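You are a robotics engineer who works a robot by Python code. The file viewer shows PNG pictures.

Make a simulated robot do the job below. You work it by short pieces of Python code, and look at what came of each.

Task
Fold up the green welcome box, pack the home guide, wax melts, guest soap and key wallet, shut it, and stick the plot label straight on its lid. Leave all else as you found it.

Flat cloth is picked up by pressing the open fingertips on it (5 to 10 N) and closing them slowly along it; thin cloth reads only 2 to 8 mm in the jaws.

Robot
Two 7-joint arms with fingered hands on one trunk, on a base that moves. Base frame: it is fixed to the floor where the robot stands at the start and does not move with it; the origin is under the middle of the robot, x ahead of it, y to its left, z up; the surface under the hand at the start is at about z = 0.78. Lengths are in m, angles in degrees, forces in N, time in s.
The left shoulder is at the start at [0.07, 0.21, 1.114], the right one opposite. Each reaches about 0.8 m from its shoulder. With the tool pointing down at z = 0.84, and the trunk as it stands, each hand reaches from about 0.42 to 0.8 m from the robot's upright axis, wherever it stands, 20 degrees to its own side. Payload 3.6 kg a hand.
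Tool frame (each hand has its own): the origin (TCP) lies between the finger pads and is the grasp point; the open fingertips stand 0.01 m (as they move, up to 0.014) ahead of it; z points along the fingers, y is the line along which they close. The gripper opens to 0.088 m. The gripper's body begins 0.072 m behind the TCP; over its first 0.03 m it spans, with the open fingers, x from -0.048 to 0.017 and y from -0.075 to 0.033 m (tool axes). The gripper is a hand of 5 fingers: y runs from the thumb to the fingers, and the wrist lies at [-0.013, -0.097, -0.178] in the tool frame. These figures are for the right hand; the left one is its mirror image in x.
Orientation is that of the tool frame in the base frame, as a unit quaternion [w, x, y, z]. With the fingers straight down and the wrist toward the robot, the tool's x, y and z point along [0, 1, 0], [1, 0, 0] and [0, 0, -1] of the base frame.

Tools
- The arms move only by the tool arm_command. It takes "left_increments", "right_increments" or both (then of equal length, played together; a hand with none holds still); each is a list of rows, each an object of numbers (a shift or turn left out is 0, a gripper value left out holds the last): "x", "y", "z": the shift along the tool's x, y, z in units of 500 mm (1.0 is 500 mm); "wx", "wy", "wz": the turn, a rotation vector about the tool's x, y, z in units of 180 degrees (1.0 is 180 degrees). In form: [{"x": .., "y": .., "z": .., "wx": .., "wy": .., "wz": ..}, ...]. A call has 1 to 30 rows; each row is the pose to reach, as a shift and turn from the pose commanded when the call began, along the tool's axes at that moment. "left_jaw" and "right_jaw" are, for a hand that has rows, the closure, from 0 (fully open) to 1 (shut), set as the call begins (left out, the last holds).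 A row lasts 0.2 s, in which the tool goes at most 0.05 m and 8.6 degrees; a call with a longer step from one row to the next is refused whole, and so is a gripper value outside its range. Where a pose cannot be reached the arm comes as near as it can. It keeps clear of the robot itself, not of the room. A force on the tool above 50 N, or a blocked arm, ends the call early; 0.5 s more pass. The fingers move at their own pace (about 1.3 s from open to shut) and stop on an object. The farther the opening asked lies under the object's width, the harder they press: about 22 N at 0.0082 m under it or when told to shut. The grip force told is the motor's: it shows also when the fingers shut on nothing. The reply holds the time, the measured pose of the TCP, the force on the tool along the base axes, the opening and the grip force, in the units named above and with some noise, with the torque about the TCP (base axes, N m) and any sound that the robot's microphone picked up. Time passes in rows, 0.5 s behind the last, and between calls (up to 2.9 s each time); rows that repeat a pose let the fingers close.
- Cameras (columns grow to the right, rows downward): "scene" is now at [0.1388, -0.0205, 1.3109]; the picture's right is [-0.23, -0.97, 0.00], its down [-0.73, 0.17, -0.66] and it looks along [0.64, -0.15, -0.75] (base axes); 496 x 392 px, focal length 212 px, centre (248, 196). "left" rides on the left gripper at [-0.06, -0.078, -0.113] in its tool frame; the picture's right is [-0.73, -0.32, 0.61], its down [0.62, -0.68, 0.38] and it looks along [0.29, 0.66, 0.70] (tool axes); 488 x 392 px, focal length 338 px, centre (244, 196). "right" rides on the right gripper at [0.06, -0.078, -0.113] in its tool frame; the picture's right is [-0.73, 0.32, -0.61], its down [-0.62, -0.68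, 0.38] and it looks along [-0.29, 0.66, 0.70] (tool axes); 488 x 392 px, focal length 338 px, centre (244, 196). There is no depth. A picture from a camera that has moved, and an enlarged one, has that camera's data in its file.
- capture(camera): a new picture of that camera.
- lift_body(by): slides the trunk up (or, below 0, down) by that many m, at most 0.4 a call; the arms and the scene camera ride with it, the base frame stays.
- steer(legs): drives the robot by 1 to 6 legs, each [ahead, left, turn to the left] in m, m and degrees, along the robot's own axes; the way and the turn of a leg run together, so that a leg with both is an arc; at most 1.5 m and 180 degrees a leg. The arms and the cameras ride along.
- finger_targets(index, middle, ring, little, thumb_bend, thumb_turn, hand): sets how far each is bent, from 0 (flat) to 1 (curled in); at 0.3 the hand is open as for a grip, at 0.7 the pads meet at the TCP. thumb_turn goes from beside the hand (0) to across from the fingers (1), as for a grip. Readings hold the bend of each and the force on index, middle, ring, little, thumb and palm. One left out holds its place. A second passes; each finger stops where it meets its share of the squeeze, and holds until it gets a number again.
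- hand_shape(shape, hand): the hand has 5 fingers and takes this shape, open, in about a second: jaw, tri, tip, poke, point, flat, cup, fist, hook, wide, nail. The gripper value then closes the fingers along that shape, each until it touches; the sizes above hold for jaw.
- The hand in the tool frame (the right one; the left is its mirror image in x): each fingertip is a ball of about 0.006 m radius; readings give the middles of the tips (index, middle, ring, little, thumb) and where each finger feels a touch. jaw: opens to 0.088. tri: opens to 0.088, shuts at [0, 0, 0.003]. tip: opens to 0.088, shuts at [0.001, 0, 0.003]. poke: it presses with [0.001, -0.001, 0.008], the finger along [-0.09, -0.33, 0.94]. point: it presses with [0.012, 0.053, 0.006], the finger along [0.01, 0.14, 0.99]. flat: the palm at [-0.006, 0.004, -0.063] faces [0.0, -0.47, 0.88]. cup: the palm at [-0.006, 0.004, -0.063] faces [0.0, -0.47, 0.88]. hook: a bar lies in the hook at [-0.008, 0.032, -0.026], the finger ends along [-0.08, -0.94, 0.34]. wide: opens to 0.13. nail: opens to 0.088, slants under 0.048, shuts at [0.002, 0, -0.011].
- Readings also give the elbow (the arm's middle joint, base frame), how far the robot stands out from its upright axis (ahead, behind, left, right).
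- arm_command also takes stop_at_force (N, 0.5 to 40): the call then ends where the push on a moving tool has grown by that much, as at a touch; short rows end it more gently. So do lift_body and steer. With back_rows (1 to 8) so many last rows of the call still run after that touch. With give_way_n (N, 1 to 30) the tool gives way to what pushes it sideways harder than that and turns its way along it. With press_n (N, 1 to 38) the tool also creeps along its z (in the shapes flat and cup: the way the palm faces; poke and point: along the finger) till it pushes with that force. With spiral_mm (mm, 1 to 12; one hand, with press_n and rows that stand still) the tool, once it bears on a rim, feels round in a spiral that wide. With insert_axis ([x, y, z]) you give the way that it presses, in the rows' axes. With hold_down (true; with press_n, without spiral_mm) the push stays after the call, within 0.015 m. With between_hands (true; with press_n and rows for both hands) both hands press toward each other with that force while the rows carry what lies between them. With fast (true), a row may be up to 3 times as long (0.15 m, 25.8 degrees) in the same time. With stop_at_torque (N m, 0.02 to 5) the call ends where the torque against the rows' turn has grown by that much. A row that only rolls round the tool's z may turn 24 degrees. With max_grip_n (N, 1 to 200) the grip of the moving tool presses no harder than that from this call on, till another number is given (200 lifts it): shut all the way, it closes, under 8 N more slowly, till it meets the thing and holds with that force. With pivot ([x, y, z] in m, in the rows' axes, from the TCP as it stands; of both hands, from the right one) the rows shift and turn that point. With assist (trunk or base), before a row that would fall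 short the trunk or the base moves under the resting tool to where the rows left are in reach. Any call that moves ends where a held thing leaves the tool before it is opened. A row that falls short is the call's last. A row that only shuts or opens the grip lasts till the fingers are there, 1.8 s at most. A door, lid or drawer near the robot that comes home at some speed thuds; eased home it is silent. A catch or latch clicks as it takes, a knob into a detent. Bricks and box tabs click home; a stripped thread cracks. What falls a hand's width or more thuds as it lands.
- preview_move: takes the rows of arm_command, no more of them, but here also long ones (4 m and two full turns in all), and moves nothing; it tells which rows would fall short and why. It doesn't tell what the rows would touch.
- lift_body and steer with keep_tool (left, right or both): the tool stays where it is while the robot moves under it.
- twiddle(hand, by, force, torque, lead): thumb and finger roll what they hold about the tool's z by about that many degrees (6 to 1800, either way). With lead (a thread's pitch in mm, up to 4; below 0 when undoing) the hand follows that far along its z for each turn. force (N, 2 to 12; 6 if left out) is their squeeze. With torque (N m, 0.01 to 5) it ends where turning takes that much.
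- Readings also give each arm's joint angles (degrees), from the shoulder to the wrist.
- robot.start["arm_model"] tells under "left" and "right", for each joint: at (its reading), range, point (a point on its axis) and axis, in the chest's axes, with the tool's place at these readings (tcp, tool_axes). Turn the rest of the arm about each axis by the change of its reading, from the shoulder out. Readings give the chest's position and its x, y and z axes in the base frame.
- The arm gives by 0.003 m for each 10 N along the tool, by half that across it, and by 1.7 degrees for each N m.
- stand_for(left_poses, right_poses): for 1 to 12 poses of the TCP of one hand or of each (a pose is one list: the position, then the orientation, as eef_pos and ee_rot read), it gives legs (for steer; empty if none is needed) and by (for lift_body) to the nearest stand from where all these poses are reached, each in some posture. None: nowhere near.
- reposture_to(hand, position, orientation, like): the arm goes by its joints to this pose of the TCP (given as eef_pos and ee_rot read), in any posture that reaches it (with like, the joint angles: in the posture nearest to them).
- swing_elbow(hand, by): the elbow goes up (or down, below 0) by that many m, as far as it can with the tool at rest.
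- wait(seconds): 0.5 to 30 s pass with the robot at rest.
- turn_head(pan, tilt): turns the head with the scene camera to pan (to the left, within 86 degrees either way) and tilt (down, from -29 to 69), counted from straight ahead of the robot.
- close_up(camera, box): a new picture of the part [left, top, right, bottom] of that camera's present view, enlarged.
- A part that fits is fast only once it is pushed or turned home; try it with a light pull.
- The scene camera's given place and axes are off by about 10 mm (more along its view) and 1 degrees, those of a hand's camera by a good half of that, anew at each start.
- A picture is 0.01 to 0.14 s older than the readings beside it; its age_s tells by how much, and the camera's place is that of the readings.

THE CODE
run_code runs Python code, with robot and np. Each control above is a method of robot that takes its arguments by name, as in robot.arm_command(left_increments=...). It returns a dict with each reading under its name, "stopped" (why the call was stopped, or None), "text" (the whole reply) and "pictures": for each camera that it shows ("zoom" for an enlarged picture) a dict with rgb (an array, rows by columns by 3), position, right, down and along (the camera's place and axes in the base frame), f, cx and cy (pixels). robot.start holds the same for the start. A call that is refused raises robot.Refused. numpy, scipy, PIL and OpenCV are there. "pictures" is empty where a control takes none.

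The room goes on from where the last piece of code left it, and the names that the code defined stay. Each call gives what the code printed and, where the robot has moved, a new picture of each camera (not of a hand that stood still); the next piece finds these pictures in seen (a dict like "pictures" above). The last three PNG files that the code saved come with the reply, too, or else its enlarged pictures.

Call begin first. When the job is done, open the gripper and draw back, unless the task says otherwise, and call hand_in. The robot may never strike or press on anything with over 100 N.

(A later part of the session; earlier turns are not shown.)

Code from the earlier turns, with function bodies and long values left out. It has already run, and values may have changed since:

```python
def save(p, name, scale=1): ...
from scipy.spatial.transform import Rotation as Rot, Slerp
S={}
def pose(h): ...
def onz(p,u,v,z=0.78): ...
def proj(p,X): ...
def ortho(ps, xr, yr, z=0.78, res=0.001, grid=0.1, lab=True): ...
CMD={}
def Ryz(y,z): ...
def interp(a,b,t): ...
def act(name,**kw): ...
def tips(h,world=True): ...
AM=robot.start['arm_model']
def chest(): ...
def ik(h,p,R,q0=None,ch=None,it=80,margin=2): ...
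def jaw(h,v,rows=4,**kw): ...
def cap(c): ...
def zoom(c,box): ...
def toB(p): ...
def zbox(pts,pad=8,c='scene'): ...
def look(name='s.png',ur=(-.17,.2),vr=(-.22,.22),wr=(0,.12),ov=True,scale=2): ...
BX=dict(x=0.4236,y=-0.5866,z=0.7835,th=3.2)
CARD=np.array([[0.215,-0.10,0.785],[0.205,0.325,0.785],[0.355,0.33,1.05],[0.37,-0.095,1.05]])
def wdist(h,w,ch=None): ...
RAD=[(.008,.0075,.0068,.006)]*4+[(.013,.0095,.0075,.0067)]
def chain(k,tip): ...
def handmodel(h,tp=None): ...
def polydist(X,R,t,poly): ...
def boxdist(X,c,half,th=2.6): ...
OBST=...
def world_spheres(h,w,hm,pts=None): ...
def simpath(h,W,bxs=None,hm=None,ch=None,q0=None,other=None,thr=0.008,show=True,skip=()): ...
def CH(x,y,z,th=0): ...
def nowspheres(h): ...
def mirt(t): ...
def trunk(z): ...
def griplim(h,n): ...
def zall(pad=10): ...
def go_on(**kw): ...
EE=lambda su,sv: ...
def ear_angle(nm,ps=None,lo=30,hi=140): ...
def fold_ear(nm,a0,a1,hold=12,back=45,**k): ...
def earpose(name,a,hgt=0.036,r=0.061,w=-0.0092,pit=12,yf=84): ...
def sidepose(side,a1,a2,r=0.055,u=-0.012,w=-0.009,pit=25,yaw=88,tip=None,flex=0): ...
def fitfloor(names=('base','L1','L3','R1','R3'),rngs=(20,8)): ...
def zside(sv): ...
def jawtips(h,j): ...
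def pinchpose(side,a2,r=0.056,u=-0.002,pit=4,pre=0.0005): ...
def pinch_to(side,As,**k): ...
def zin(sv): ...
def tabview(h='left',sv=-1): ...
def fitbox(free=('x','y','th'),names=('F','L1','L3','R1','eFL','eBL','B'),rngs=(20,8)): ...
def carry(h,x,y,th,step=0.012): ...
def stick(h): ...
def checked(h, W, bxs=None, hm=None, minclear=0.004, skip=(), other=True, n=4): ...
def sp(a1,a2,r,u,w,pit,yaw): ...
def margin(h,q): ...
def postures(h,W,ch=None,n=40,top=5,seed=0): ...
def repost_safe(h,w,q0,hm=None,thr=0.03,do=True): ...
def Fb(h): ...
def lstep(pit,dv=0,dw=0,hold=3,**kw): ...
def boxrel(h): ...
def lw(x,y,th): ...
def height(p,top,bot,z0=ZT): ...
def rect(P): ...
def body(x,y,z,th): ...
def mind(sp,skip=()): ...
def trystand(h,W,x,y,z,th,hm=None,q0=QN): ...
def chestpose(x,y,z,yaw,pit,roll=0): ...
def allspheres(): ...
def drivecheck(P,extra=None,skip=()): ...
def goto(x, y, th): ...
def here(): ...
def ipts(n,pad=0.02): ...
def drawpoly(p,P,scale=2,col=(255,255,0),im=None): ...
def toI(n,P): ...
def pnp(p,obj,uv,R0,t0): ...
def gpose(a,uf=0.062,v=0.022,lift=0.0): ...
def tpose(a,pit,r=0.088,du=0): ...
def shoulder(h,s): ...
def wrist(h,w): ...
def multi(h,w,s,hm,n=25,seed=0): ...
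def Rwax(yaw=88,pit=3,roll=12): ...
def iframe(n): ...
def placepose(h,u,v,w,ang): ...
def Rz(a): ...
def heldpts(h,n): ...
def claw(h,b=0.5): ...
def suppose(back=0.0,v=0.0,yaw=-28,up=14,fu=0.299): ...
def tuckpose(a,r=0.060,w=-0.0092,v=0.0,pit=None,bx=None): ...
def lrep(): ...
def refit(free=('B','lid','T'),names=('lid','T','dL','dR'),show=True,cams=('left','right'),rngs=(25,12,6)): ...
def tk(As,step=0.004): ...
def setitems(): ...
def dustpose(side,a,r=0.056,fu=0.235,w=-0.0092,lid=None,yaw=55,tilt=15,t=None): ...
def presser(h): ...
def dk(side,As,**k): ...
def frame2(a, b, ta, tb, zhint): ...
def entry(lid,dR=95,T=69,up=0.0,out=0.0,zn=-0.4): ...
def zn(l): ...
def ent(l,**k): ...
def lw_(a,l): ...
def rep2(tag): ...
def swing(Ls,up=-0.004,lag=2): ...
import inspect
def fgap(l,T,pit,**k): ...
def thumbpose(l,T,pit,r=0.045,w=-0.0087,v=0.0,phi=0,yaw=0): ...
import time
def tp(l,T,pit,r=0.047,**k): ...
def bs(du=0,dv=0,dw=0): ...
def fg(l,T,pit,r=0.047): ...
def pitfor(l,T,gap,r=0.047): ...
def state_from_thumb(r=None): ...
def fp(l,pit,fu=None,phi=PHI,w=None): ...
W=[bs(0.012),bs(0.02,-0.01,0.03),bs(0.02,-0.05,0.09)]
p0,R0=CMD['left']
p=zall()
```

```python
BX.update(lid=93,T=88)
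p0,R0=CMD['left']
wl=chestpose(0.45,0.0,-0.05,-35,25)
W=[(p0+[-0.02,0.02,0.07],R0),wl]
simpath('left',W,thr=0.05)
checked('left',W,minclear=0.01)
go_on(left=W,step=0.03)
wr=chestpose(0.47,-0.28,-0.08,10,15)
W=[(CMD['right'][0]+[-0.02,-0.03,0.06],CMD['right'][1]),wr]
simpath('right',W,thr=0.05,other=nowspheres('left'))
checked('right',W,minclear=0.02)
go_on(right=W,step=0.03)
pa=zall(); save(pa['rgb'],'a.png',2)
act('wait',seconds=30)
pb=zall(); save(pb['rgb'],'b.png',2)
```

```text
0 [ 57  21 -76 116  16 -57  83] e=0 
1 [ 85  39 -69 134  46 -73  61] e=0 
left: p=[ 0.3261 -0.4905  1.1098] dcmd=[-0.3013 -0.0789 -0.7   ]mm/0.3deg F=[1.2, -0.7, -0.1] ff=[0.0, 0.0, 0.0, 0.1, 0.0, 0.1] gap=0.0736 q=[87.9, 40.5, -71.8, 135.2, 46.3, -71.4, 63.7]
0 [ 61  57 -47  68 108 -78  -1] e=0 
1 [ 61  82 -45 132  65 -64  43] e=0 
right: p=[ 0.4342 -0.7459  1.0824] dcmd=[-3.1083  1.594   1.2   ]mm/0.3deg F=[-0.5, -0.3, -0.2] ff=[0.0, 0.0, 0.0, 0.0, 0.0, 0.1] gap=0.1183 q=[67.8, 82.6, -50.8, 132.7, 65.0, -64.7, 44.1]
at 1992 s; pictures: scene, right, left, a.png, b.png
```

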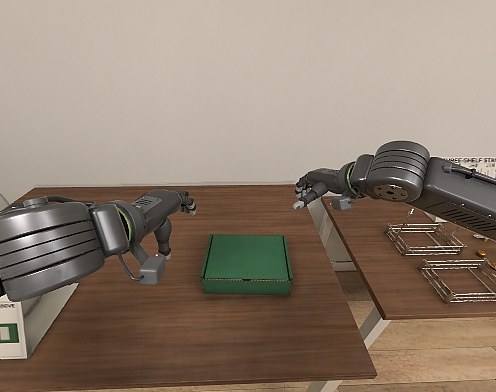

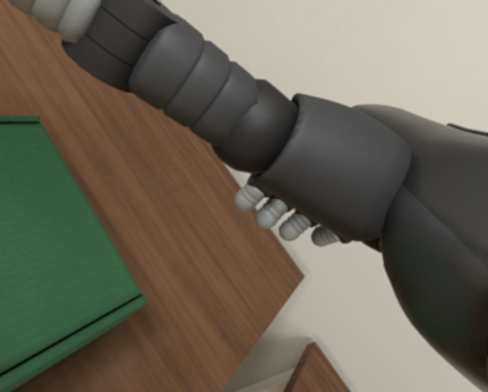

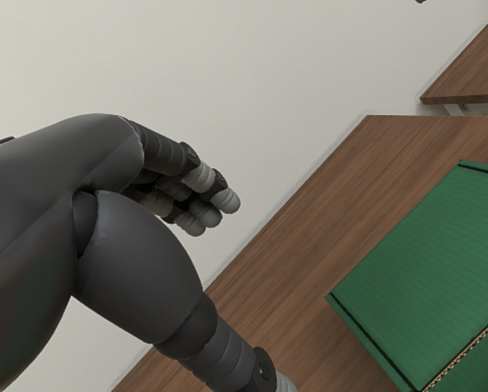

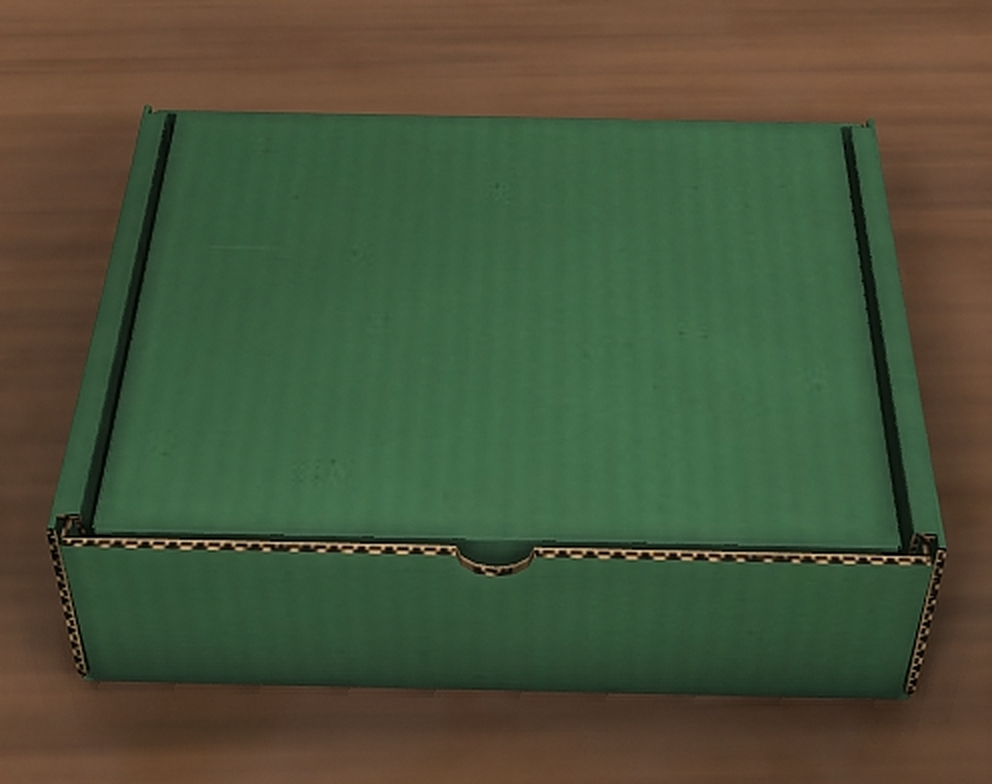

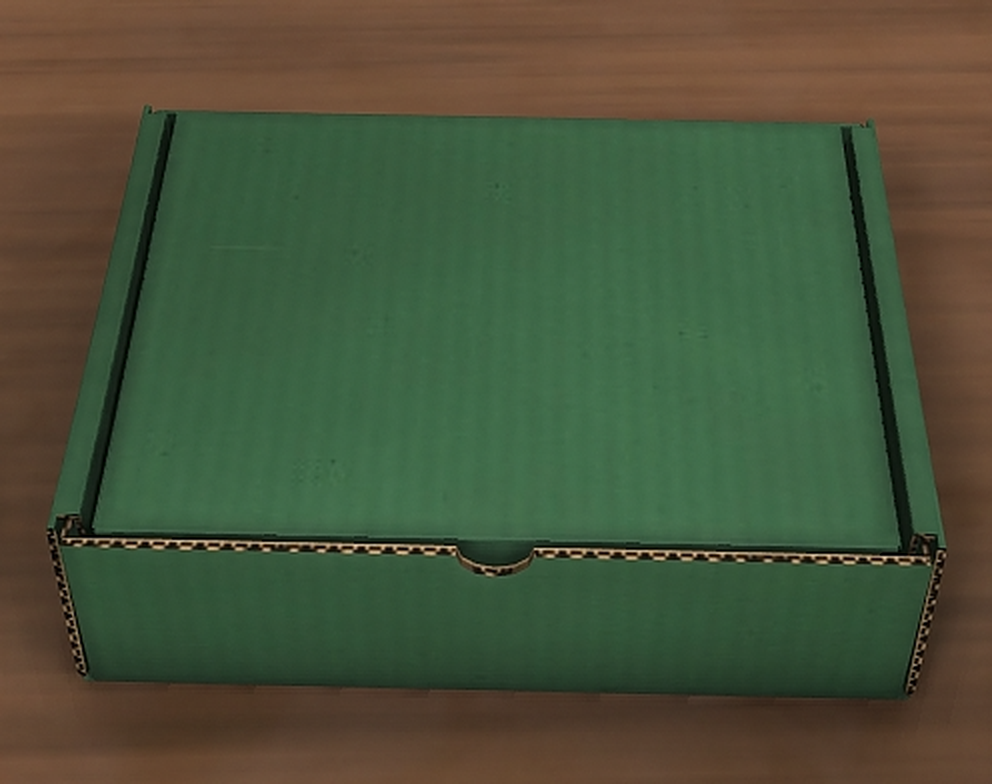

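```python
import os
print(sorted(os.listdir('.')))
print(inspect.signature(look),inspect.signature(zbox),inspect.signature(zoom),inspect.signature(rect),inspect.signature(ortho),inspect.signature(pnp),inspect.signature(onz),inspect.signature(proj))
print(CARD)
wl=chestpose(0.42,-0.02,-0.10,-45,25)
checked('left',[wl],minclear=0.03)
go_on(left=wl)
act('turn_head',pan=40,tilt=32)
p=cap('scene'); save(p['rgb'],'a.png',2)
```

```text
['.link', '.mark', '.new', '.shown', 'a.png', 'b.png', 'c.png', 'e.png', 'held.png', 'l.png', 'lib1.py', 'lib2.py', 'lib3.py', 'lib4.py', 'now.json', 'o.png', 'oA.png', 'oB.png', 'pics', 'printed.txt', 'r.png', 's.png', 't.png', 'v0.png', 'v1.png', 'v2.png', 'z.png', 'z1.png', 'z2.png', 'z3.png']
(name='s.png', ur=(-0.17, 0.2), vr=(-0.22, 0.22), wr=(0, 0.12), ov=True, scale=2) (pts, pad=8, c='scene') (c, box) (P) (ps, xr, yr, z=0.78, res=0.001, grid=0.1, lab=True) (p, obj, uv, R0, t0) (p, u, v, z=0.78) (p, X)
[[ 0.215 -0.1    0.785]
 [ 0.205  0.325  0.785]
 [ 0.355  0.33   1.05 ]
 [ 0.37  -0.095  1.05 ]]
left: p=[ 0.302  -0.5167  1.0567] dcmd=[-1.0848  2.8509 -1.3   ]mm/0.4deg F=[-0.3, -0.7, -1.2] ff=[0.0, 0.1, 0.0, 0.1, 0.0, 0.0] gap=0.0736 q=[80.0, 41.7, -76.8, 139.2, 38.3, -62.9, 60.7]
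at 1995 s; pictures: scene, left, a.png
```

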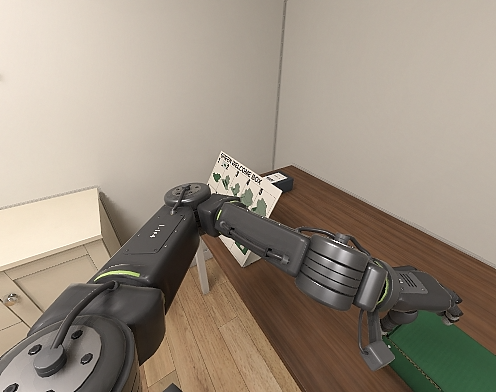

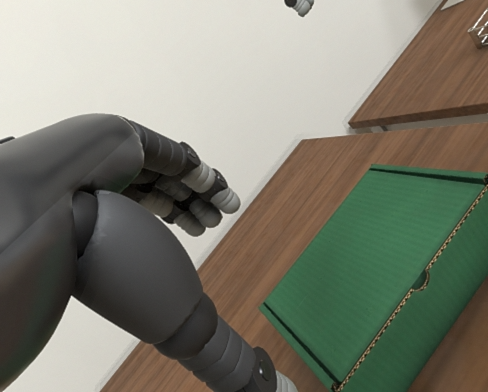

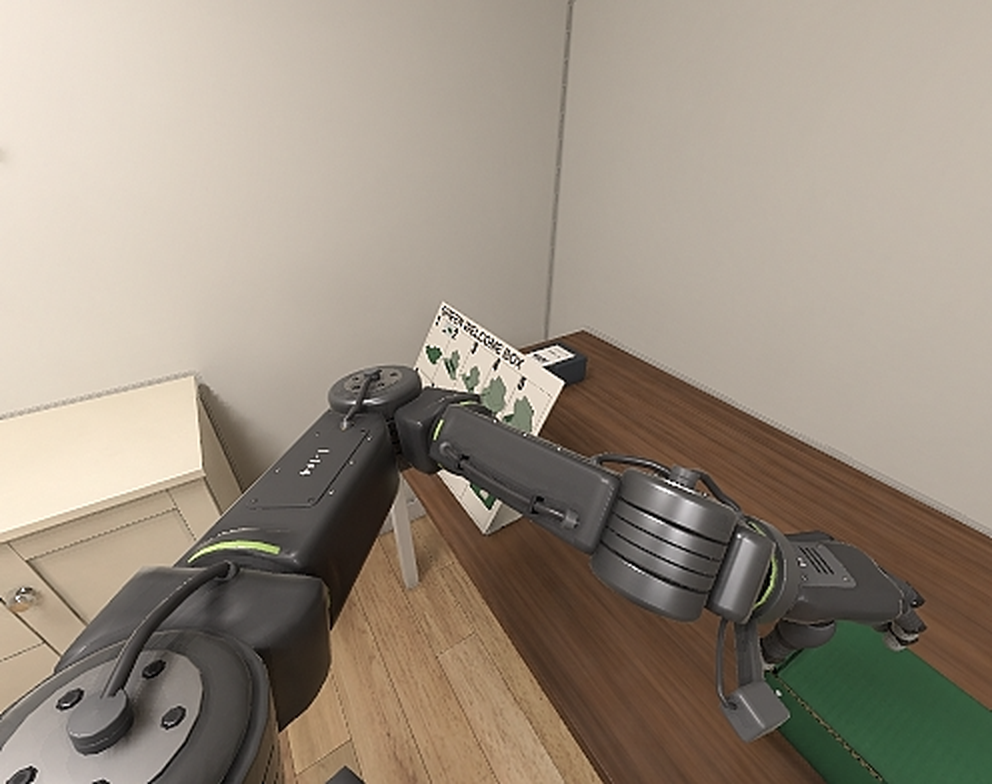

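```python
act('turn_head',pan=-19,tilt=35)
act('hand_shape',shape='jaw',hand='right'); jaw('right',0.75,rows=7); act('wait',seconds=1.5)
tP0=tips('right',False); print(S['right_bend'],S['right_finger_gap'],tP0)
jaw('right',1.0,rows=5,max_grip_n=12); act('wait',seconds=0.8)
tP1=tips('right',False); print(S['right_bend'],S['right_finger_gap'],tP1)
for k in(0,4): print(np.round(chain(k,tP1[k]),4),RAD[k])
save(cap('right')['rgb'],'a.png',2)
jaw('right',0.75,rows=4)
p=cap('scene'); t=tips('right'); pz=zbox(list(t)+[pose('right')[0]+pose('right')[1]@[0,0,-0.1]],20); save(pz['rgb'],'b.png',2)
```

```text
[0.61, 0.6, 0.59, 0.59, 0.59, 1.0] 0.0239 [[ 0.0052  0.0171  0.003 ]
 [-0.0082  0.0174  0.0032]
 [-0.0229  0.0179  0.0013]
 [-0.0354  0.0199 -0.0095]
 [ 0.0005 -0.0183  0.0019]]
[0.7, 0.71, 0.71, 0.71, 0.71, 1.0] 0.0 [[ 0.0052  0.0057  0.003 ]
 [-0.0089  0.0013  0.003 ]
 [-0.0229  0.0016  0.    ]
 [-0.0347  0.0044 -0.01  ]
 [-0.0003 -0.0001  0.0008]]
[[ 0.006   0.025  -0.0685]
 [ 0.0056  0.0203 -0.0298]
 [ 0.0053  0.0126 -0.0092]
 [ 0.0052  0.0057  0.003 ]] (0.008, 0.0075, 0.0068, 0.006)
[[ 0.003  -0.027  -0.081 ]
 [ 0.0016 -0.0158 -0.0469]
 [ 0.0004 -0.0059 -0.0167]
 [-0.0003 -0.0001  0.0008]] (0.013, 0.0095, 0.0075, 0.0067)
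at 2007 s; pictures: scene, right, a.png, b.png
```

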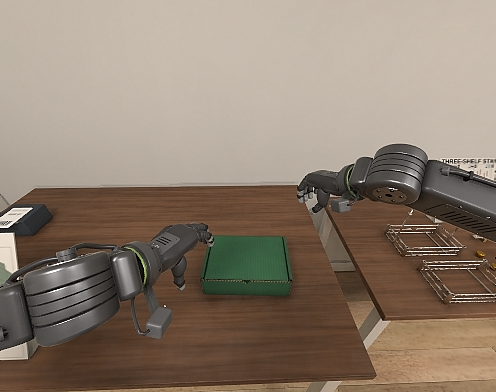

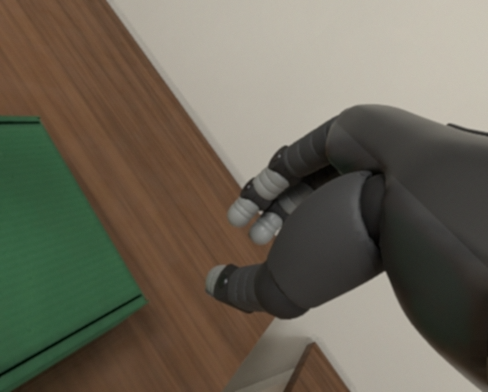

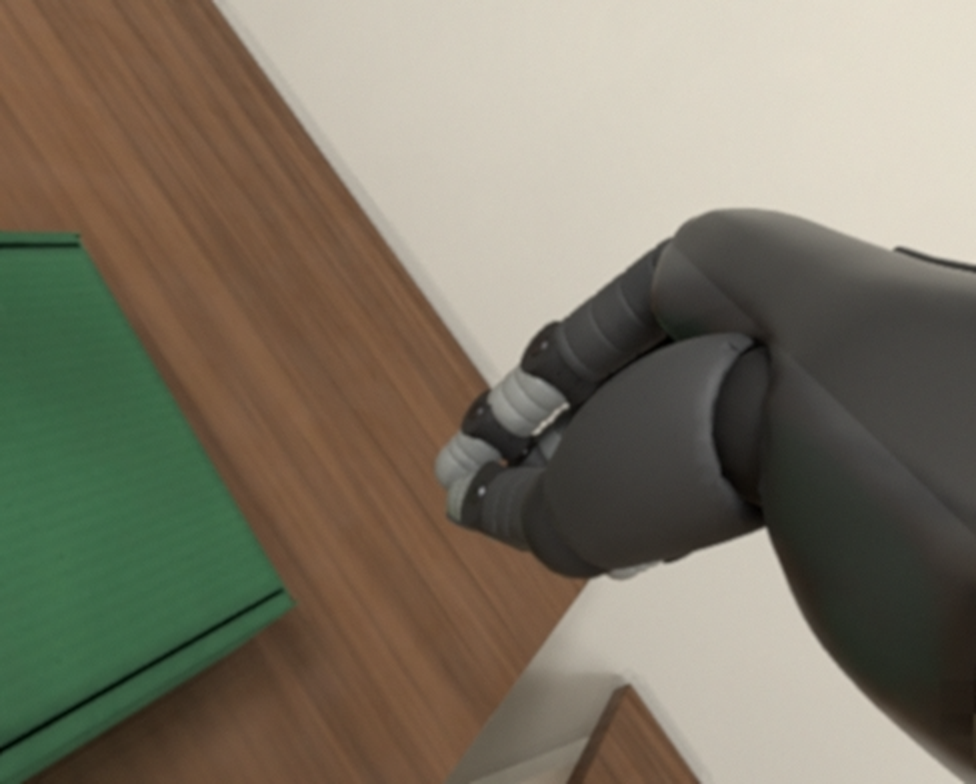

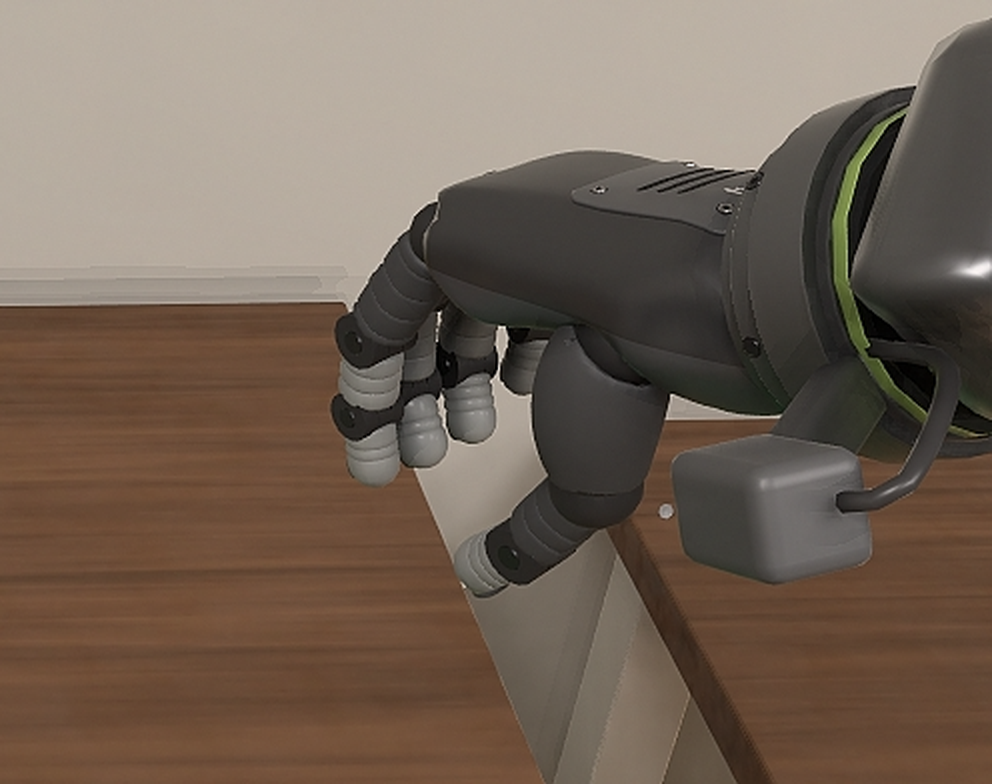

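```python
LAB=dict(c=np.array([0.6365,0.281,0.853]),a=2.7,L=0.115,W=0.077)
def LW(x,y,z=0,lab=None):
    lab=LAB if lab is None else lab
    return lab['c']+Rot.from_euler('z',lab['a'],degrees=True).apply([x-lab['L']/2,y,z])
def grasp(h,psi,up,tau=0,yp=0.0,xp=0.013,back=0.0,dz=0.0):
    a=np.radians(LAB['a']+psi); t=np.radians(tau)
    z=np.array([np.cos(a)*np.cos(t),np.sin(a)*np.cos(t),-np.sin(t)])
    R=Ryz([0,0,-1 if up else 1],z)
    return (LW(xp,yp)-R@[0,0,0.003]-z*back+[0,0,dz],R)
hmP={'right':handmodel('right',tP0),'left':handmodel('left',mirt(tP0))}
for h,sg in(('right',1),('left',-1)):
    for up,taus in((True,(0,10)),(False,(20,25,30))):
        for psi in(0,20,40,55,70,90):
            for tau in taus:
                w=grasp(h,sg*psi,up,tau,yp=-sg*0.022*(psi>10))
                sp=world_spheres(h,w,hmP[h])
                print(h,'up' if up else 'dn',psi,tau,'wrist',np.round(w[0]+w[1]@[-0.013*sg,-0.097,-0.178],3),mind(sp,skip=('label','disp')),mind(sp,skip=('label','card','cardback','table')))
```

```text
right up 0 0 wrist [0.411 0.283 0.95 ] (26.0, 'table/middle1:26') (17.0, 'disp/indextip:17')
right up 0 10 wrist [0.43  0.284 0.98 ] (30.0, 'card/wrist:30') (20.0, 'disp/indextip:20')
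right up 20 0 wrist [0.421 0.199 0.95 ] (26.0, 'table/middle1:26') (15.0, 'disp/indextip:15')
right up 20 10 wrist [0.439 0.207 0.98 ] (32.0, 'table/middle1:32') (18.0, 'disp/indextip:18')
right up 40 0 wrist [0.451 0.144 0.95 ] (26.0, 'table/middle1:26') (14.0, 'disp/indextip:14')
right up 40 10 wrist [0.466 0.157 0.98 ] (32.0, 'table/middle1:32') (16.0, 'disp/indextip:16')
right up 55 0 wrist [0.485 0.111 0.95 ] (26.0, 'table/middle1:26') (13.0, 'disp/indextip:13')
right up 55 10 wrist [0.496 0.127 0.98 ] (32.0, 'table/middle1:32') (14.0, 'disp/indextip:14')
right up 70 0 wrist [0.527 0.088 0.95 ] (26.0, 'table/middle1:26') (12.0, 'disp/indextip:12')
right up 70 10 wrist [0.533 0.107 0.98 ] (32.0, 'table/middle1:32') (13.0, 'disp/indextip:13')
right up 90 0 wrist [0.589 0.076 0.95 ] (26.0, 'table/middle1:26') (10.0, 'disp/index1:10')
right up 90 10 wrist [0.588 0.095 0.98 ] (32.0, 'table/middle1:32') (10.0, 'disp/index1:10')
right dn 0 20 wrist [0.39  0.256 0.824] (-23.0, 'cardback/wrist:-23') (19.0, 'disp/indextip:19')
right dn 0 25 wrist [0.388 0.256 0.842] (-5.0, 'cardback/wrist:-5') (17.0, 'disp/indextip:17')
right dn 0 30 wrist [0.388 0.256 0.859] (12.0, 'cardback/wrist:12') (16.0, 'disp/indextip:16')
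right dn 20 20 wrist [0.411 0.166 0.824] (-23.0, 'cardback/wrist:-23') (16.0, 'disp/ringtip:16')
right dn 20 25 wrist [0.409 0.166 0.842] (-5.0, 'cardback/wrist:-5') (15.0, 'disp/ringtip:15')
right dn 20 30 wrist [0.409 0.166 0.859] (12.0, 'cardback/wrist:12') (14.0, 'disp/middletip:14')
right dn 40 20 wrist [0.453 0.11  0.824] (-14.0, 'cardback/wrist:-14') (14.0, 'disp/ringtip:14')
right dn 40 25 wrist [0.451 0.108 0.842] (-0.0, 'cardback/wrist:-0') (13.0, 'disp/ringtip:13')
right dn 40 30 wrist [0.451 0.108 0.859] (16.0, 'cardback/wrist:16') (12.0, 'disp/ringtip:12')
right dn 55 20 wrist [0.495 0.078 0.824] (-2.0, 'table/wrist:-2') (13.0, 'disp/ringtip:13')
right dn 55 25 wrist [0.495 0.077 0.842] (16.0, 'table/wrist:16') (12.0, 'disp/ringtip:12')
right dn 55 30 wrist [0.494 0.076 0.859] (30.0, 'cardback/cam:30') (12.0, 'disp/ringtip:12')
right dn 70 20 wrist [0.545 0.059 0.824] (-2.0, 'table/wrist:-2') (13.0, 'disp/ringtip:13')
right dn 70 25 wrist [0.545 0.057 0.842] (16.0, 'table/wrist:16') (12.0, 'disp/ringtip:12')
right dn 70 30 wrist [0.544 0.057 0.859] (34.0, 'table/wrist:34') (12.0, 'disp/ringtip:12')
right dn 90 20 wrist [0.616 0.055 0.824] (-2.0, 'table/wrist:-2') (13.0, 'disp/ringtip:13')
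right dn 90 25 wrist [0.616 0.053 0.842] (16.0, 'table/wrist:16') (12.0, 'disp/ringtip:12')
right dn 90 30 wrist [0.616 0.053 0.859] (34.0, 'table/wrist:34') (12.0, 'disp/ringtip:12')
left up 0 0 wrist [0.412 0.257 0.95 ] (26.0, 'table/middle1:26') (17.0, 'disp/indextip:17')
left up 0 10 wrist [0.431 0.258 0.98 ] (31.0, 'card/wrist:31') (20.0, 'disp/indextip:20')
left up 20 0 wrist [0.414 0.342 0.95 ] (26.0, 'table/middle1:26') (15.0, 'disp/indextip:15')
left up 20 10 wrist [0.433 0.336 0.98 ] (32.0, 'table/middle1:32') (18.0, 'disp/indextip:18')
left up 40 0 wrist [0.439 0.4   0.95 ] (26.0, 'table/middle1:26') (14.0, 'disp/indextip:14')
left up 40 10 wrist [0.455 0.388 0.98 ] (32.0, 'table/middle1:32') (16.0, 'disp/indextip:16')
left up 55 0 wrist [0.47  0.436 0.95 ] (26.0, 'table/middle1:26') (13.0, 'disp/indextip:13')
left up 55 10 wrist [0.482 0.421 0.98 ] (32.0, 'table/middle1:32') (15.0, 'disp/indextip:15')
left up 70 0 wrist [0.509 0.463 0.95 ] (26.0, 'table/middle1:26') (12.0, 'disp/indextip:12')
left up 70 10 wrist [0.517 0.445 0.98 ] (32.0, 'table/middle1:32') (13.0, 'disp/indextip:13')
left up 90 0 wrist [0.57  0.481 0.95 ] (26.0, 'table/middle1:26') (10.0, 'disp/index0:10')
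left up 90 10 wrist [0.57  0.461 0.98 ] (32.0, 'table/middle1:32') (10.0, 'disp/index1:10')
left dn 0 20 wrist [0.388 0.282 0.824] (-23.0, 'cardback/wrist:-23') (19.0, 'disp/indextip:19')
left dn 0 25 wrist [0.387 0.282 0.842] (-5.0, 'cardback/wrist:-5') (17.0, 'disp/indextip:17')
left dn 0 30 wrist [0.386 0.282 0.859] (12.0, 'cardback/wrist:12') (16.0, 'disp/indextip:16')
left dn 20 20 wrist [0.401 0.374 0.824] (-3.0, 'cardback/cam:-3') (16.0, 'disp/ringtip:16')
left dn 20 25 wrist [0.399 0.374 0.842] (8.0, 'cardback/cam:8') (15.0, 'disp/ringtip:15')
left dn 20 30 wrist [0.399 0.374 0.859] (20.0, 'cardback/cam:20') (14.0, 'disp/middletip:14')
left dn 40 20 wrist [0.437 0.434 0.824] (-2.0, 'table/wrist:-2') (14.0, 'disp/ringtip:14')
left dn 40 25 wrist [0.436 0.435 0.842] (10.0, 'cardback/cam:10') (13.0, 'disp/ringtip:13')
left dn 40 30 wrist [0.436 0.436 0.859] (22.0, 'cardback/cam:22') (12.0, 'disp/ringtip:12')
left dn 55 20 wrist [0.477 0.47  0.824] (-1.0, 'table/wrist:-1') (13.0, 'disp/ringtip:13')
left dn 55 25 wrist [0.476 0.471 0.842] (17.0, 'table/wrist:17') (12.0, 'disp/ringtip:12')
left dn 55 30 wrist [0.476 0.471 0.859] (35.0, 'table/wrist:35') (12.0, 'disp/ringtip:12')
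left dn 70 20 wrist [0.525 0.493 0.824] (9.0, 'table/wrist:9') (13.0, 'disp/ringtip:13')
left dn 70 25 wrist [0.524 0.495 0.842] (25.0, 'table/wrist:25') (12.0, 'disp/ringtip:12')
left dn 70 30 wrist [0.524 0.495 0.859] (41.0, 'table/cam:41') (12.0, 'disp/ringtip:12')
left dn 90 20 wrist [0.594 0.505 0.824] (14.0, 'table/wrist:14') (13.0, 'disp/ringtip:13')
left dn 90 25 wrist [0.594 0.506 0.842] (28.0, 'table/cam:28') (12.0, 'disp/ringtip:12')
left dn 90 30 wrist [0.594 0.507 0.859] (41.0, 'table/cam:41') (12.0, 'disp/ringtip:12')
at 2007 s; pictures: none, as the robot has not moved
```

```python
def multi2(h,w,s,hm,n=8,seed=0):
    rng=np.random.default_rng(seed); rg=np.array(AM[h]['range']); ch=CH(*s[:4]); out=[]
    for i in range(n):
        q0=np.array([rng.uniform(0,130),rng.uniform(0,100),rng.uniform(-140,20),rng.uniform(40,110),rng.uniform(-160,160),rng.uniform(-70,70),rng.uniform(-170,170)])
        q,e,pts=ik(h,*w,q0=q0,ch=ch,margin=5,it=30)
        if e>0.001: continue
        X,r,N=world_spheres(h,w,hm,pts); m=np.isin(N,['fore','upper','wrist','cam','ring_'])
        X,r=X[m],r[m]
        e1=CARD[1]-CARD[0]; e2=CARD[3]-CARD[0]; l1,l2=np.linalg.norm(e1),np.linalg.norm(e2); e1=e1/l1; e2=e2-e1*(e2@e1); e2/=np.linalg.norm(e2)
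        D={'card':(polydist(X,np.stack([e1,e2,np.cross(e1,e2)],1),CARD[0],[(0,0),(l1,0),(l1,l2),(0,l2)])-r-0.02).min()}
        for n_ in('table','wallL','cardback'): D[n_]=(boxdist(X,*OBST[n_])-r).min()
        k=min(D,key=D.get)
        out.append((round(np.minimum(q-rg[:,0],rg[:,1]-q).min()),round(D[k]*1000),k,np.round(q).astype(int).tolist(),np.round(pts[3],2).tolist()))
    return sorted(out,key=lambda o:-min(o[0]*2,o[1]))
t0=time.time(); RES=[]
stL=[(0.067,0.015,z,-45) for z in(1.2,1.3)]+[(0.04,0.05,z,-30) for z in(1.22,1.3)]+[(0.08,0.06,z,-60) for z in(1.25,)]
stR=[(0.085,-0.2,z,35) for z in(1.15,1.25)]+[(0.05,-0.1,z,35) for z in(1.25,1.32)]+[(0.05,-0.12,1.27,55),(0.08,0.0,1.3,20)]
for s in stL+stR: print(s,mind(body(*s)))
for h,sg,sts in(('left',-1,stL),('right',1,stR)):
    for s in sts:
        for psi in(20,40,55,70):
            w=grasp(h,sg*psi,True,5,yp=-sg*0.022)
            wd=wdist(h,w,CH(*s))
            if wd>0.565: continue
            o=multi2(h,w,s,hmP[h])
            if o: RES.append((min(o[0][0]*2,o[0][1]),h,s,psi,round(wd,3),o[0]))
print(time.time()-t0)
for r in sorted(RES,key=lambda r:-r[0])[:25]: print(r)
```

```text
(0.067, 0.015, 1.2, -45) (50.0, 'card/chest:50')
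(0.067, 0.015, 1.3, -45) (52.0, 'table/col:52')
(0.04, 0.05, 1.22, -30) (3.0, 'drawers/base:3')
(0.04, 0.05, 1.3, -30) (3.0, 'drawers/base:3')
(0.08, 0.06, 1.25, -60) (8.0, 'table/col:8')
(0.085, -0.2, 1.15, 35) (74.0, 'table/col:74')
(0.085, -0.2, 1.25, 35) (74.0, 'table/col:74')
(0.05, -0.1, 1.25, 35) (104.0, 'table/col:104')
(0.05, -0.1, 1.32, 35) (104.0, 'table/col:104')
(0.05, -0.12, 1.27, 55) (66.0, 'table/col:66')
(0.08, 0.0, 1.3, 20) (70.0, 'drawers/base:70')
2.92756724357605
(79, 'right', (0.05, -0.12, 1.27, 55), 70, np.float64(0.495), (51, 79, 'card', [55, 46, -96, 80, 9, -21, -106], [0.53, -0.14, 1.13]))
(64, 'left', (0.04, 0.05, 1.3, -30), 55, np.float64(0.489), (32, 67, 'card', [42, 83, -115, 82, -120, -33, 14], [0.38, 0.44, 1.24]))
(59, 'right', (0.08, 0.0, 1.3, 20), 70, np.float64(0.533), (33, 59, 'card', [62, 13, -114, 66, 16, -10, -115], [0.48, -0.13, 1.15]))
(56, 'left', (0.04, 0.05, 1.3, -30), 70, np.float64(0.523), (34, 56, 'card', [-31, 57, 4, 70, -47, 47, -104], [0.28, 0.45, 1.15]))
(50, 'right', (0.085, -0.2, 1.15, 35), 70, np.float64(0.54), (25, 64, 'card', [58, 8, -71, 63, -139, 41, 21], [0.49, -0.19, 1.0]))
(50, 'right', (0.05, -0.1, 1.25, 35), 70, np.float64(0.532), (25, 70, 'card', [74, 17, -122, 67, 15, -13, -95], [0.5, -0.13, 1.15]))
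(48, 'right', (0.085, -0.2, 1.15, 35), 55, np.float64(0.54), (28, 48, 'card', [68, 5, -92, 63, 31, -44, -120], [0.49, -0.17, 1.04]))
(43, 'right', (0.05, -0.12, 1.27, 55), 55, np.float64(0.488), (41, 43, 'card', [39, 40, -70, 82, 7, -40, -112], [0.5, -0.15, 1.08]))
(42, 'left', (0.04, 0.05, 1.22, -30), 70, np.float64(0.475), (21, 54, 'card', [-38, 47, 33, 86, -73, 60, -82], [0.23, 0.45, 1.05]))
(38, 'left', (0.067, 0.015, 1.3, -45), 70, np.float64(0.537), (19, 80, 'card', [-47, 79, -43, 64, -131, -60, 18], [0.44, 0.36, 1.23]))
(35, 'left', (0.04, 0.05, 1.3, -30), 40, np.float64(0.458), (23, 35, 'card', [-43, 74, -16, 92, -104, -15, -7], [0.32, 0.47, 1.22]))
(34, 'left', (0.04, 0.05, 1.22, -30), 55, np.float64(0.438), (17, 51, 'card', [-49, 47, 32, 97, -75, 40, -66], [0.21, 0.47, 1.07]))
(29, 'right', (0.05, -0.1, 1.25, 35), 55, np.float64(0.525), (42, 29, 'card', [57, 19, -92, 69, 17, -35, -115], [0.47, -0.15, 1.09]))
(22, 'left', (0.04, 0.05, 1.22, -30), 40, np.float64(0.403), (11, 40, 'card', [79, 103, -136, 107, -89, -13, -17], [0.31, 0.49, 1.21]))
(21, 'right', (0.08, 0.0, 1.3, 20), 55, np.float64(0.523), (36, 21, 'card', [52, 13, -99, 70, 8, -29, -113], [0.45, -0.13, 1.11]))
(20, 'right', (0.05, -0.12, 1.27, 55), 20, np.float64(0.522), (10, 21, 'card', [70, 21, -120, 71, -154, 64, 122], [0.49, -0.01, 1.16]))
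(16, 'left', (0.067, 0.015, 1.2, -45), 70, np.float64(0.481), (8, 30, 'card', [105, 139, -132, 85, -42, 55, -104], [0.27, 0.41, 1.12]))
(14, 'left', (0.067, 0.015, 1.2, -45), 40, np.float64(0.408), (7, 16, 'card', [77, 131, -140, 106, -135, -20, 22], [0.31, 0.42, 1.22]))
(14, 'right', (0.085, -0.2, 1.15, 35), 40, np.float64(0.554), (13, 14, 'card', [71, -3, -98, 57, -151, 54, 78], [0.47, -0.13, 1.05]))
(12, 'left', (0.067, 0.015, 1.2, -45), 55, np.float64(0.445), (6, 27, 'card', [95, 141, -135, 96, -28, 35, -104], [0.26, 0.42, 1.16]))
(10, 'left', (0.067, 0.015, 1.3, -45), 55, np.float64(0.505), (5, 68, 'card', [33, 82, -142, 77, -93, -67, 6], [0.49, 0.32, 1.24]))
(10, 'right', (0.05, -0.1, 1.25, 35), 40, np.float64(0.531), (5, 29, 'card', [74, 7, -124, 67, -159, 43, 106], [0.47, -0.08, 1.15]))
(7, 'left', (0.067, 0.015, 1.2, -45), 20, np.float64(0.361), (5, 7, 'card', [27, 108, -119, 117, 117, 53, 167], [0.44, 0.36, 1.26]))
(2, 'left', (0.04, 0.05, 1.22, -30), 20, np.float64(0.365), (23, 2, 'card', [12, 96, -78, 116, 141, 38, 136], [0.36, 0.46, 1.22]))
(2, 'right', (0.05, -0.12, 1.27, 55), 40, np.float64(0.494), (26, 2, 'card', [33, 31, -59, 80, -2, -55, -107], [0.47, -0.13, 1.05]))
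at 2007 s; pictures: none, as the robot has not moved
```

```python
act('lift_body',by=1.28-here()[2])
wl=chestpose(0.47,0.18,-0.02,-25,30); wr=chestpose(0.50,-0.18,-0.08,20,15)
checked('left',[wl],minclear=0.03); checked('right',[wr],minclear=0.03)
go_on(left=wl,right=wr,step=0.035)
z=here()[2]
drivecheck([(-0.10,-0.45,z,19),(-0.06,-0.28,z,19),(-0.06,-0.28,z,55),(0.05,-0.12,z,55)])
```

```text
left: p=[ 0.2838 -0.3146  1.2605] dcmd=[-3.5943 -1.4696 -0.7   ]mm/0.3deg F=[-0.2, -0.4, 0.0] ff=[0.0, 0.0, 0.0, 0.1, 0.0, 0.1] gap=0.0736 q=[84.2, 76.5, -63.1, 138.8, 59.1, -53.6, 49.4]
right: p=[ 0.4324 -0.6443  1.201 ] dcmd=[ 0.1558 -0.2338 -0.2   ]mm/0.3deg F=[0.1, 0.4, 0.1] ff=[0.1, 0.1, 0.0, 0.0, 0.0, 0.1] gap=0.0221 q=[70.7, 62.8, -53.2, 128.7, 60.2, -71.8, 43.3]
[-0.1    -0.45    1.2814 19.    ] (150, '') (83.0, 'legR/base:83')
[-0.06   -0.28    1.2814 19.    ] (150, '') (150, '')
[-0.06   -0.28    1.2814 55.    ] (116.0, 'card/Rthumbtip:116') (150, '')
[ 0.05   -0.12    1.2814 55.    ] (118.0, 'card/Rthumbtip:118') (66.0, 'table/col:66')
at 2011 s; pictures: scene, right, left
```

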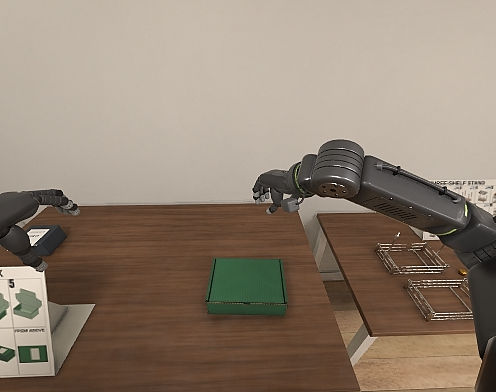

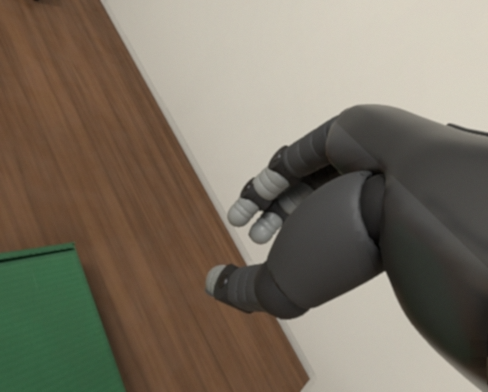

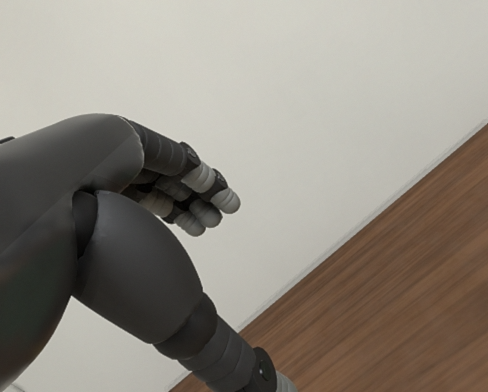

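```python
ST=(0.05,-0.12,1.28,55); PSI=65
chT=CH(*ST)
wg=grasp('right',PSI,True,3,yp=-0.022)
qg=ik('right',*wg,q0=[55,46,-96,80,9,-21,-106],ch=chT)[0]
hv=grasp('right',PSI,True,3,yp=-0.022,back=0.05,dz=0.26)
Wp=[interp(wg,hv,t) for t in np.linspace(0,1,6)]
rs=simpath('right',Wp,hm=hmP['right'],ch=chT,q0=qg,thr=0.06)
c,C=chest()
hvh=(c+C@(chT[1].T@(hv[0]-chT[0])),C@chT[1].T@hv[1]); print(hvh[0])
ok=repost_safe('right',hvh,rs[-1][0],thr=0.04); print(ok)
```

```text
0 [  49   43  -88   79    2  -26 -101] e=0 table/index1:36 table/indextip:49 table/little2:48 table/littletip:47 table/middle1:28 table/middletip:49 table/palm:47 table/ring1:33 table/ringtip:49 disp/index2:15 disp/indextip:13 disp/little2:57 disp/littletip:55 disp/middle2:27 disp/middletip:25 disp/palm:49 disp/ring2:41 disp/ringtip:39 disp/thumb2:28 disp/thumbtip:23 label/index2:12 label/indextip:9 label/little2:25 label/littletip:23 label/middle2:14 label/middletip:9 label/palm:47 label/ring2:16 label/ringtip:12 label/thumb2:12 label/thumbtip:10
1 [  55   50  -91   92    8  -32 -104] e=0 disp/index2:34 disp/indextip:37 disp/middle2:40 disp/middletip:45 disp/ring2:54 disp/ringtip:55 label/index2:21 label/indextip:27 label/little2:38 label/littletip:36 label/middle1:14 label/middletip:27 label/ring2:23 label/ringtip:29
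2 [  61   56  -93  102   15  -37 -108] e=0 
3 [  67   61  -93  110   23  -41 -112] e=0 
4 [  74   65  -92  117   31  -46 -116] e=0 
5 [  80   68  -91  122   41  -50 -121] e=0 
[ 0.5147 -0.6777  1.116 ]
[  80.   68.  -91.  122.   41.  -50. -121.] 0.0001 [ 0.2507 -1.0258  1.2579]
range [ 0.4277 -0.6835  1.116 ] [ 0.515  -0.6449  1.2033] []
right: p=[ 0.5154 -0.6769  1.1152] dcmd=[0. 0. 0.]mm/0.0deg F=[-0.1, 0.2, -0.6] ff=[0.0, 0.0, 0.0, 0.0, 0.0, 0.1] gap=0.0221 q=[78.8, 68.5, -88.7, 122.9, 40.6, -51.2, -121.3]
True
at 2014 s; pictures: scene, right
```

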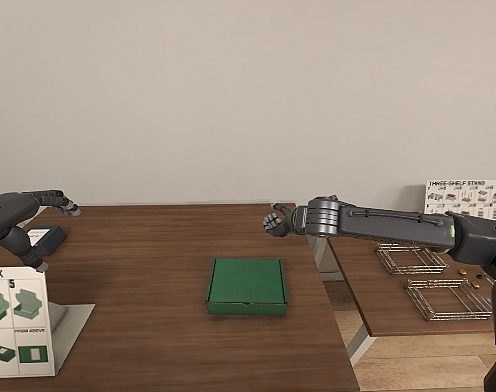

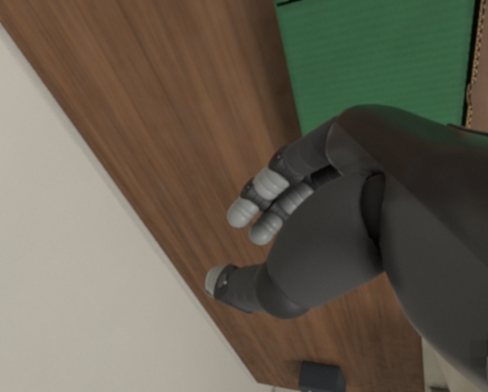

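```python
p0,R0=CMD['right']; go_on(right=(p0+[0.02,0,0.07],R0))
z=here()[2]
m=drivecheck([(-0.10,-0.45,z,19),(-0.08,-0.28,z,19),(-0.08,-0.28,z,35),(0.0,-0.18,z,35),(0.05,-0.12,z,35),(0.05,-0.12,z,55)])
if m>45:
    goto(-0.10,-0.45,19); goto(-0.08,-0.28,19)
    act('turn_head',pan=20,tilt=50)
    p=cap('scene'); pz=zbox(list(CARD),5); save(pz['rgb'],'a.png',2)
```

```text
right: p=[ 0.5324 -0.6781  1.1855] dcmd=[-3.  -1.2  0.3]mm/0.2deg F=[0.1, 0.4, 0.5] ff=[0.0, 0.1, 0.0, 0.0, 0.1, 0.1] gap=0.0221 q=[87.0, 67.7, -84.3, 119.7, 55.0, -56.3, -130.4]
[-0.1    -0.45    1.2817 19.    ] (150, '') (83.0, 'legR/base:83')
[-0.08   -0.28    1.2817 19.    ] (150, '') (150, '')
[-0.08   -0.28    1.2817 35.    ] (146.0, 'card/Rpalm:146') (150, '')
[ 0.     -0.18    1.2817 35.    ] (146.0, 'card/Rpalm:146') (150, '')
[ 0.05   -0.12    1.2817 35.    ] (150, '') (105.0, 'table/col:105')
[ 0.05   -0.12    1.2817 55.    ] (150, '') (66.0, 'table/col:66')
at [-0.0989 -0.4494  1.2816] 18.8
at [-0.0801 -0.2808  1.2812] 18.7
at 2021 s; pictures: scene, right, left, a.png
```

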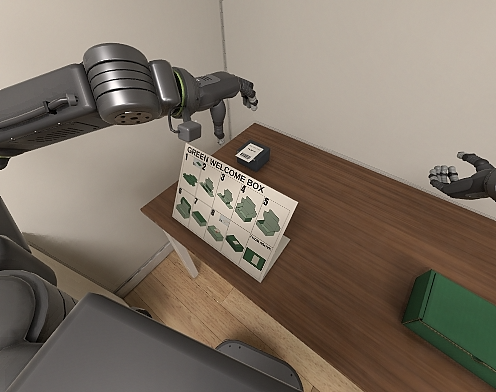

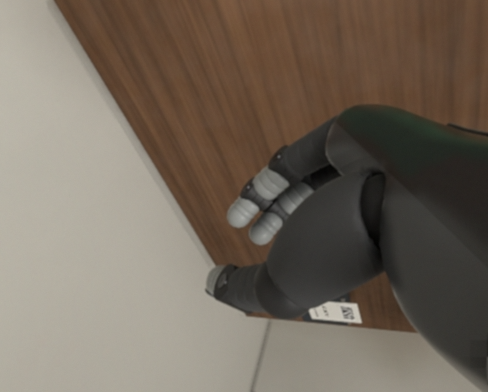

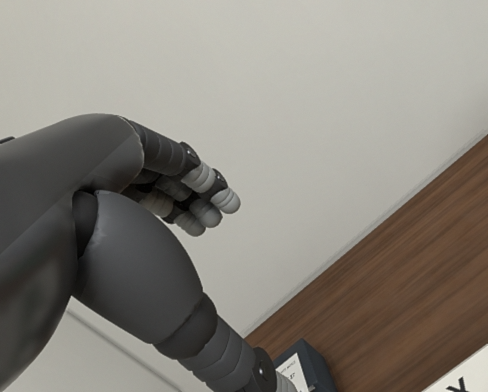

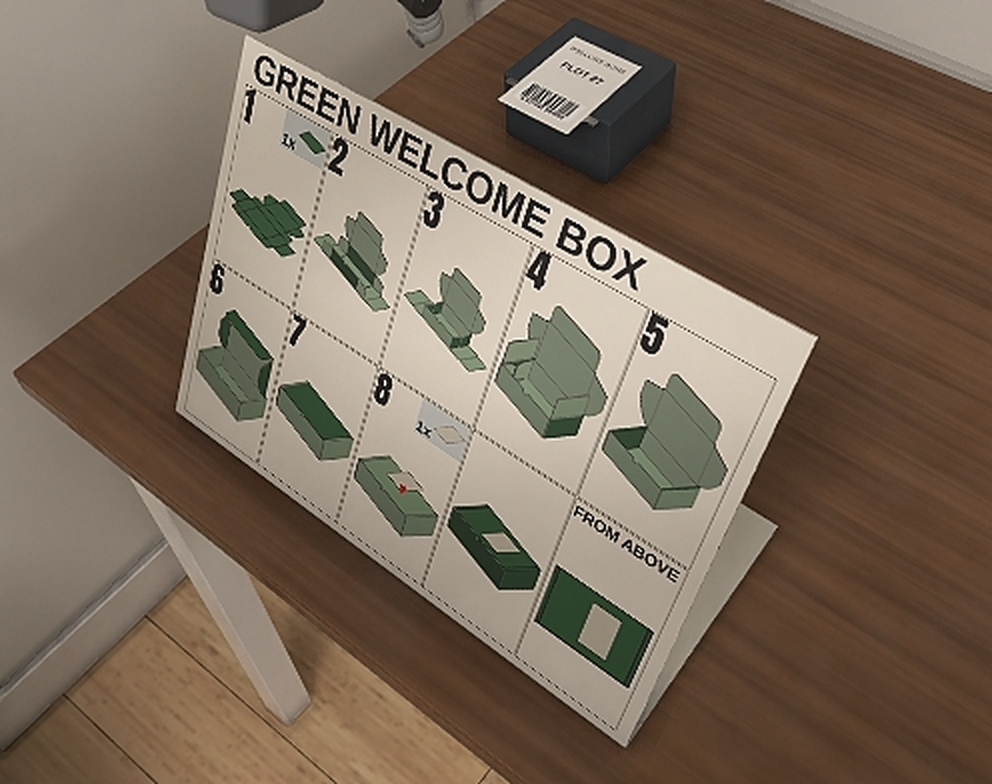

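```python
goto(-0.08,-0.28,35); goto(0.05,-0.12,35); goto(0.05,-0.12,55)
act('turn_head',pan=-18,tilt=48)
lp=[LW(x,y) for x,y in((0,-.0385),(0,.0385),(.115,.0385),(.115,-.0385))]
pz=zbox(lp+[np.array([0.72,0.35,0.78]),np.array([0.61,0.22,0.78])],6); 
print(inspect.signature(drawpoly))
save(pz['rgb'],'a.png',2); print([np.round(np.array(proj(pz,x))*2,1) for x in lp])
```

```text
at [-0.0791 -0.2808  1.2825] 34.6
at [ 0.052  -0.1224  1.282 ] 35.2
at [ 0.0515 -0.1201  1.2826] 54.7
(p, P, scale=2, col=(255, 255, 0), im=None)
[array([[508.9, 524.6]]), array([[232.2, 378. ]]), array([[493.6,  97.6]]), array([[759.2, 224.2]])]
at 2027 s; pictures: scene, right, left, a.png
```

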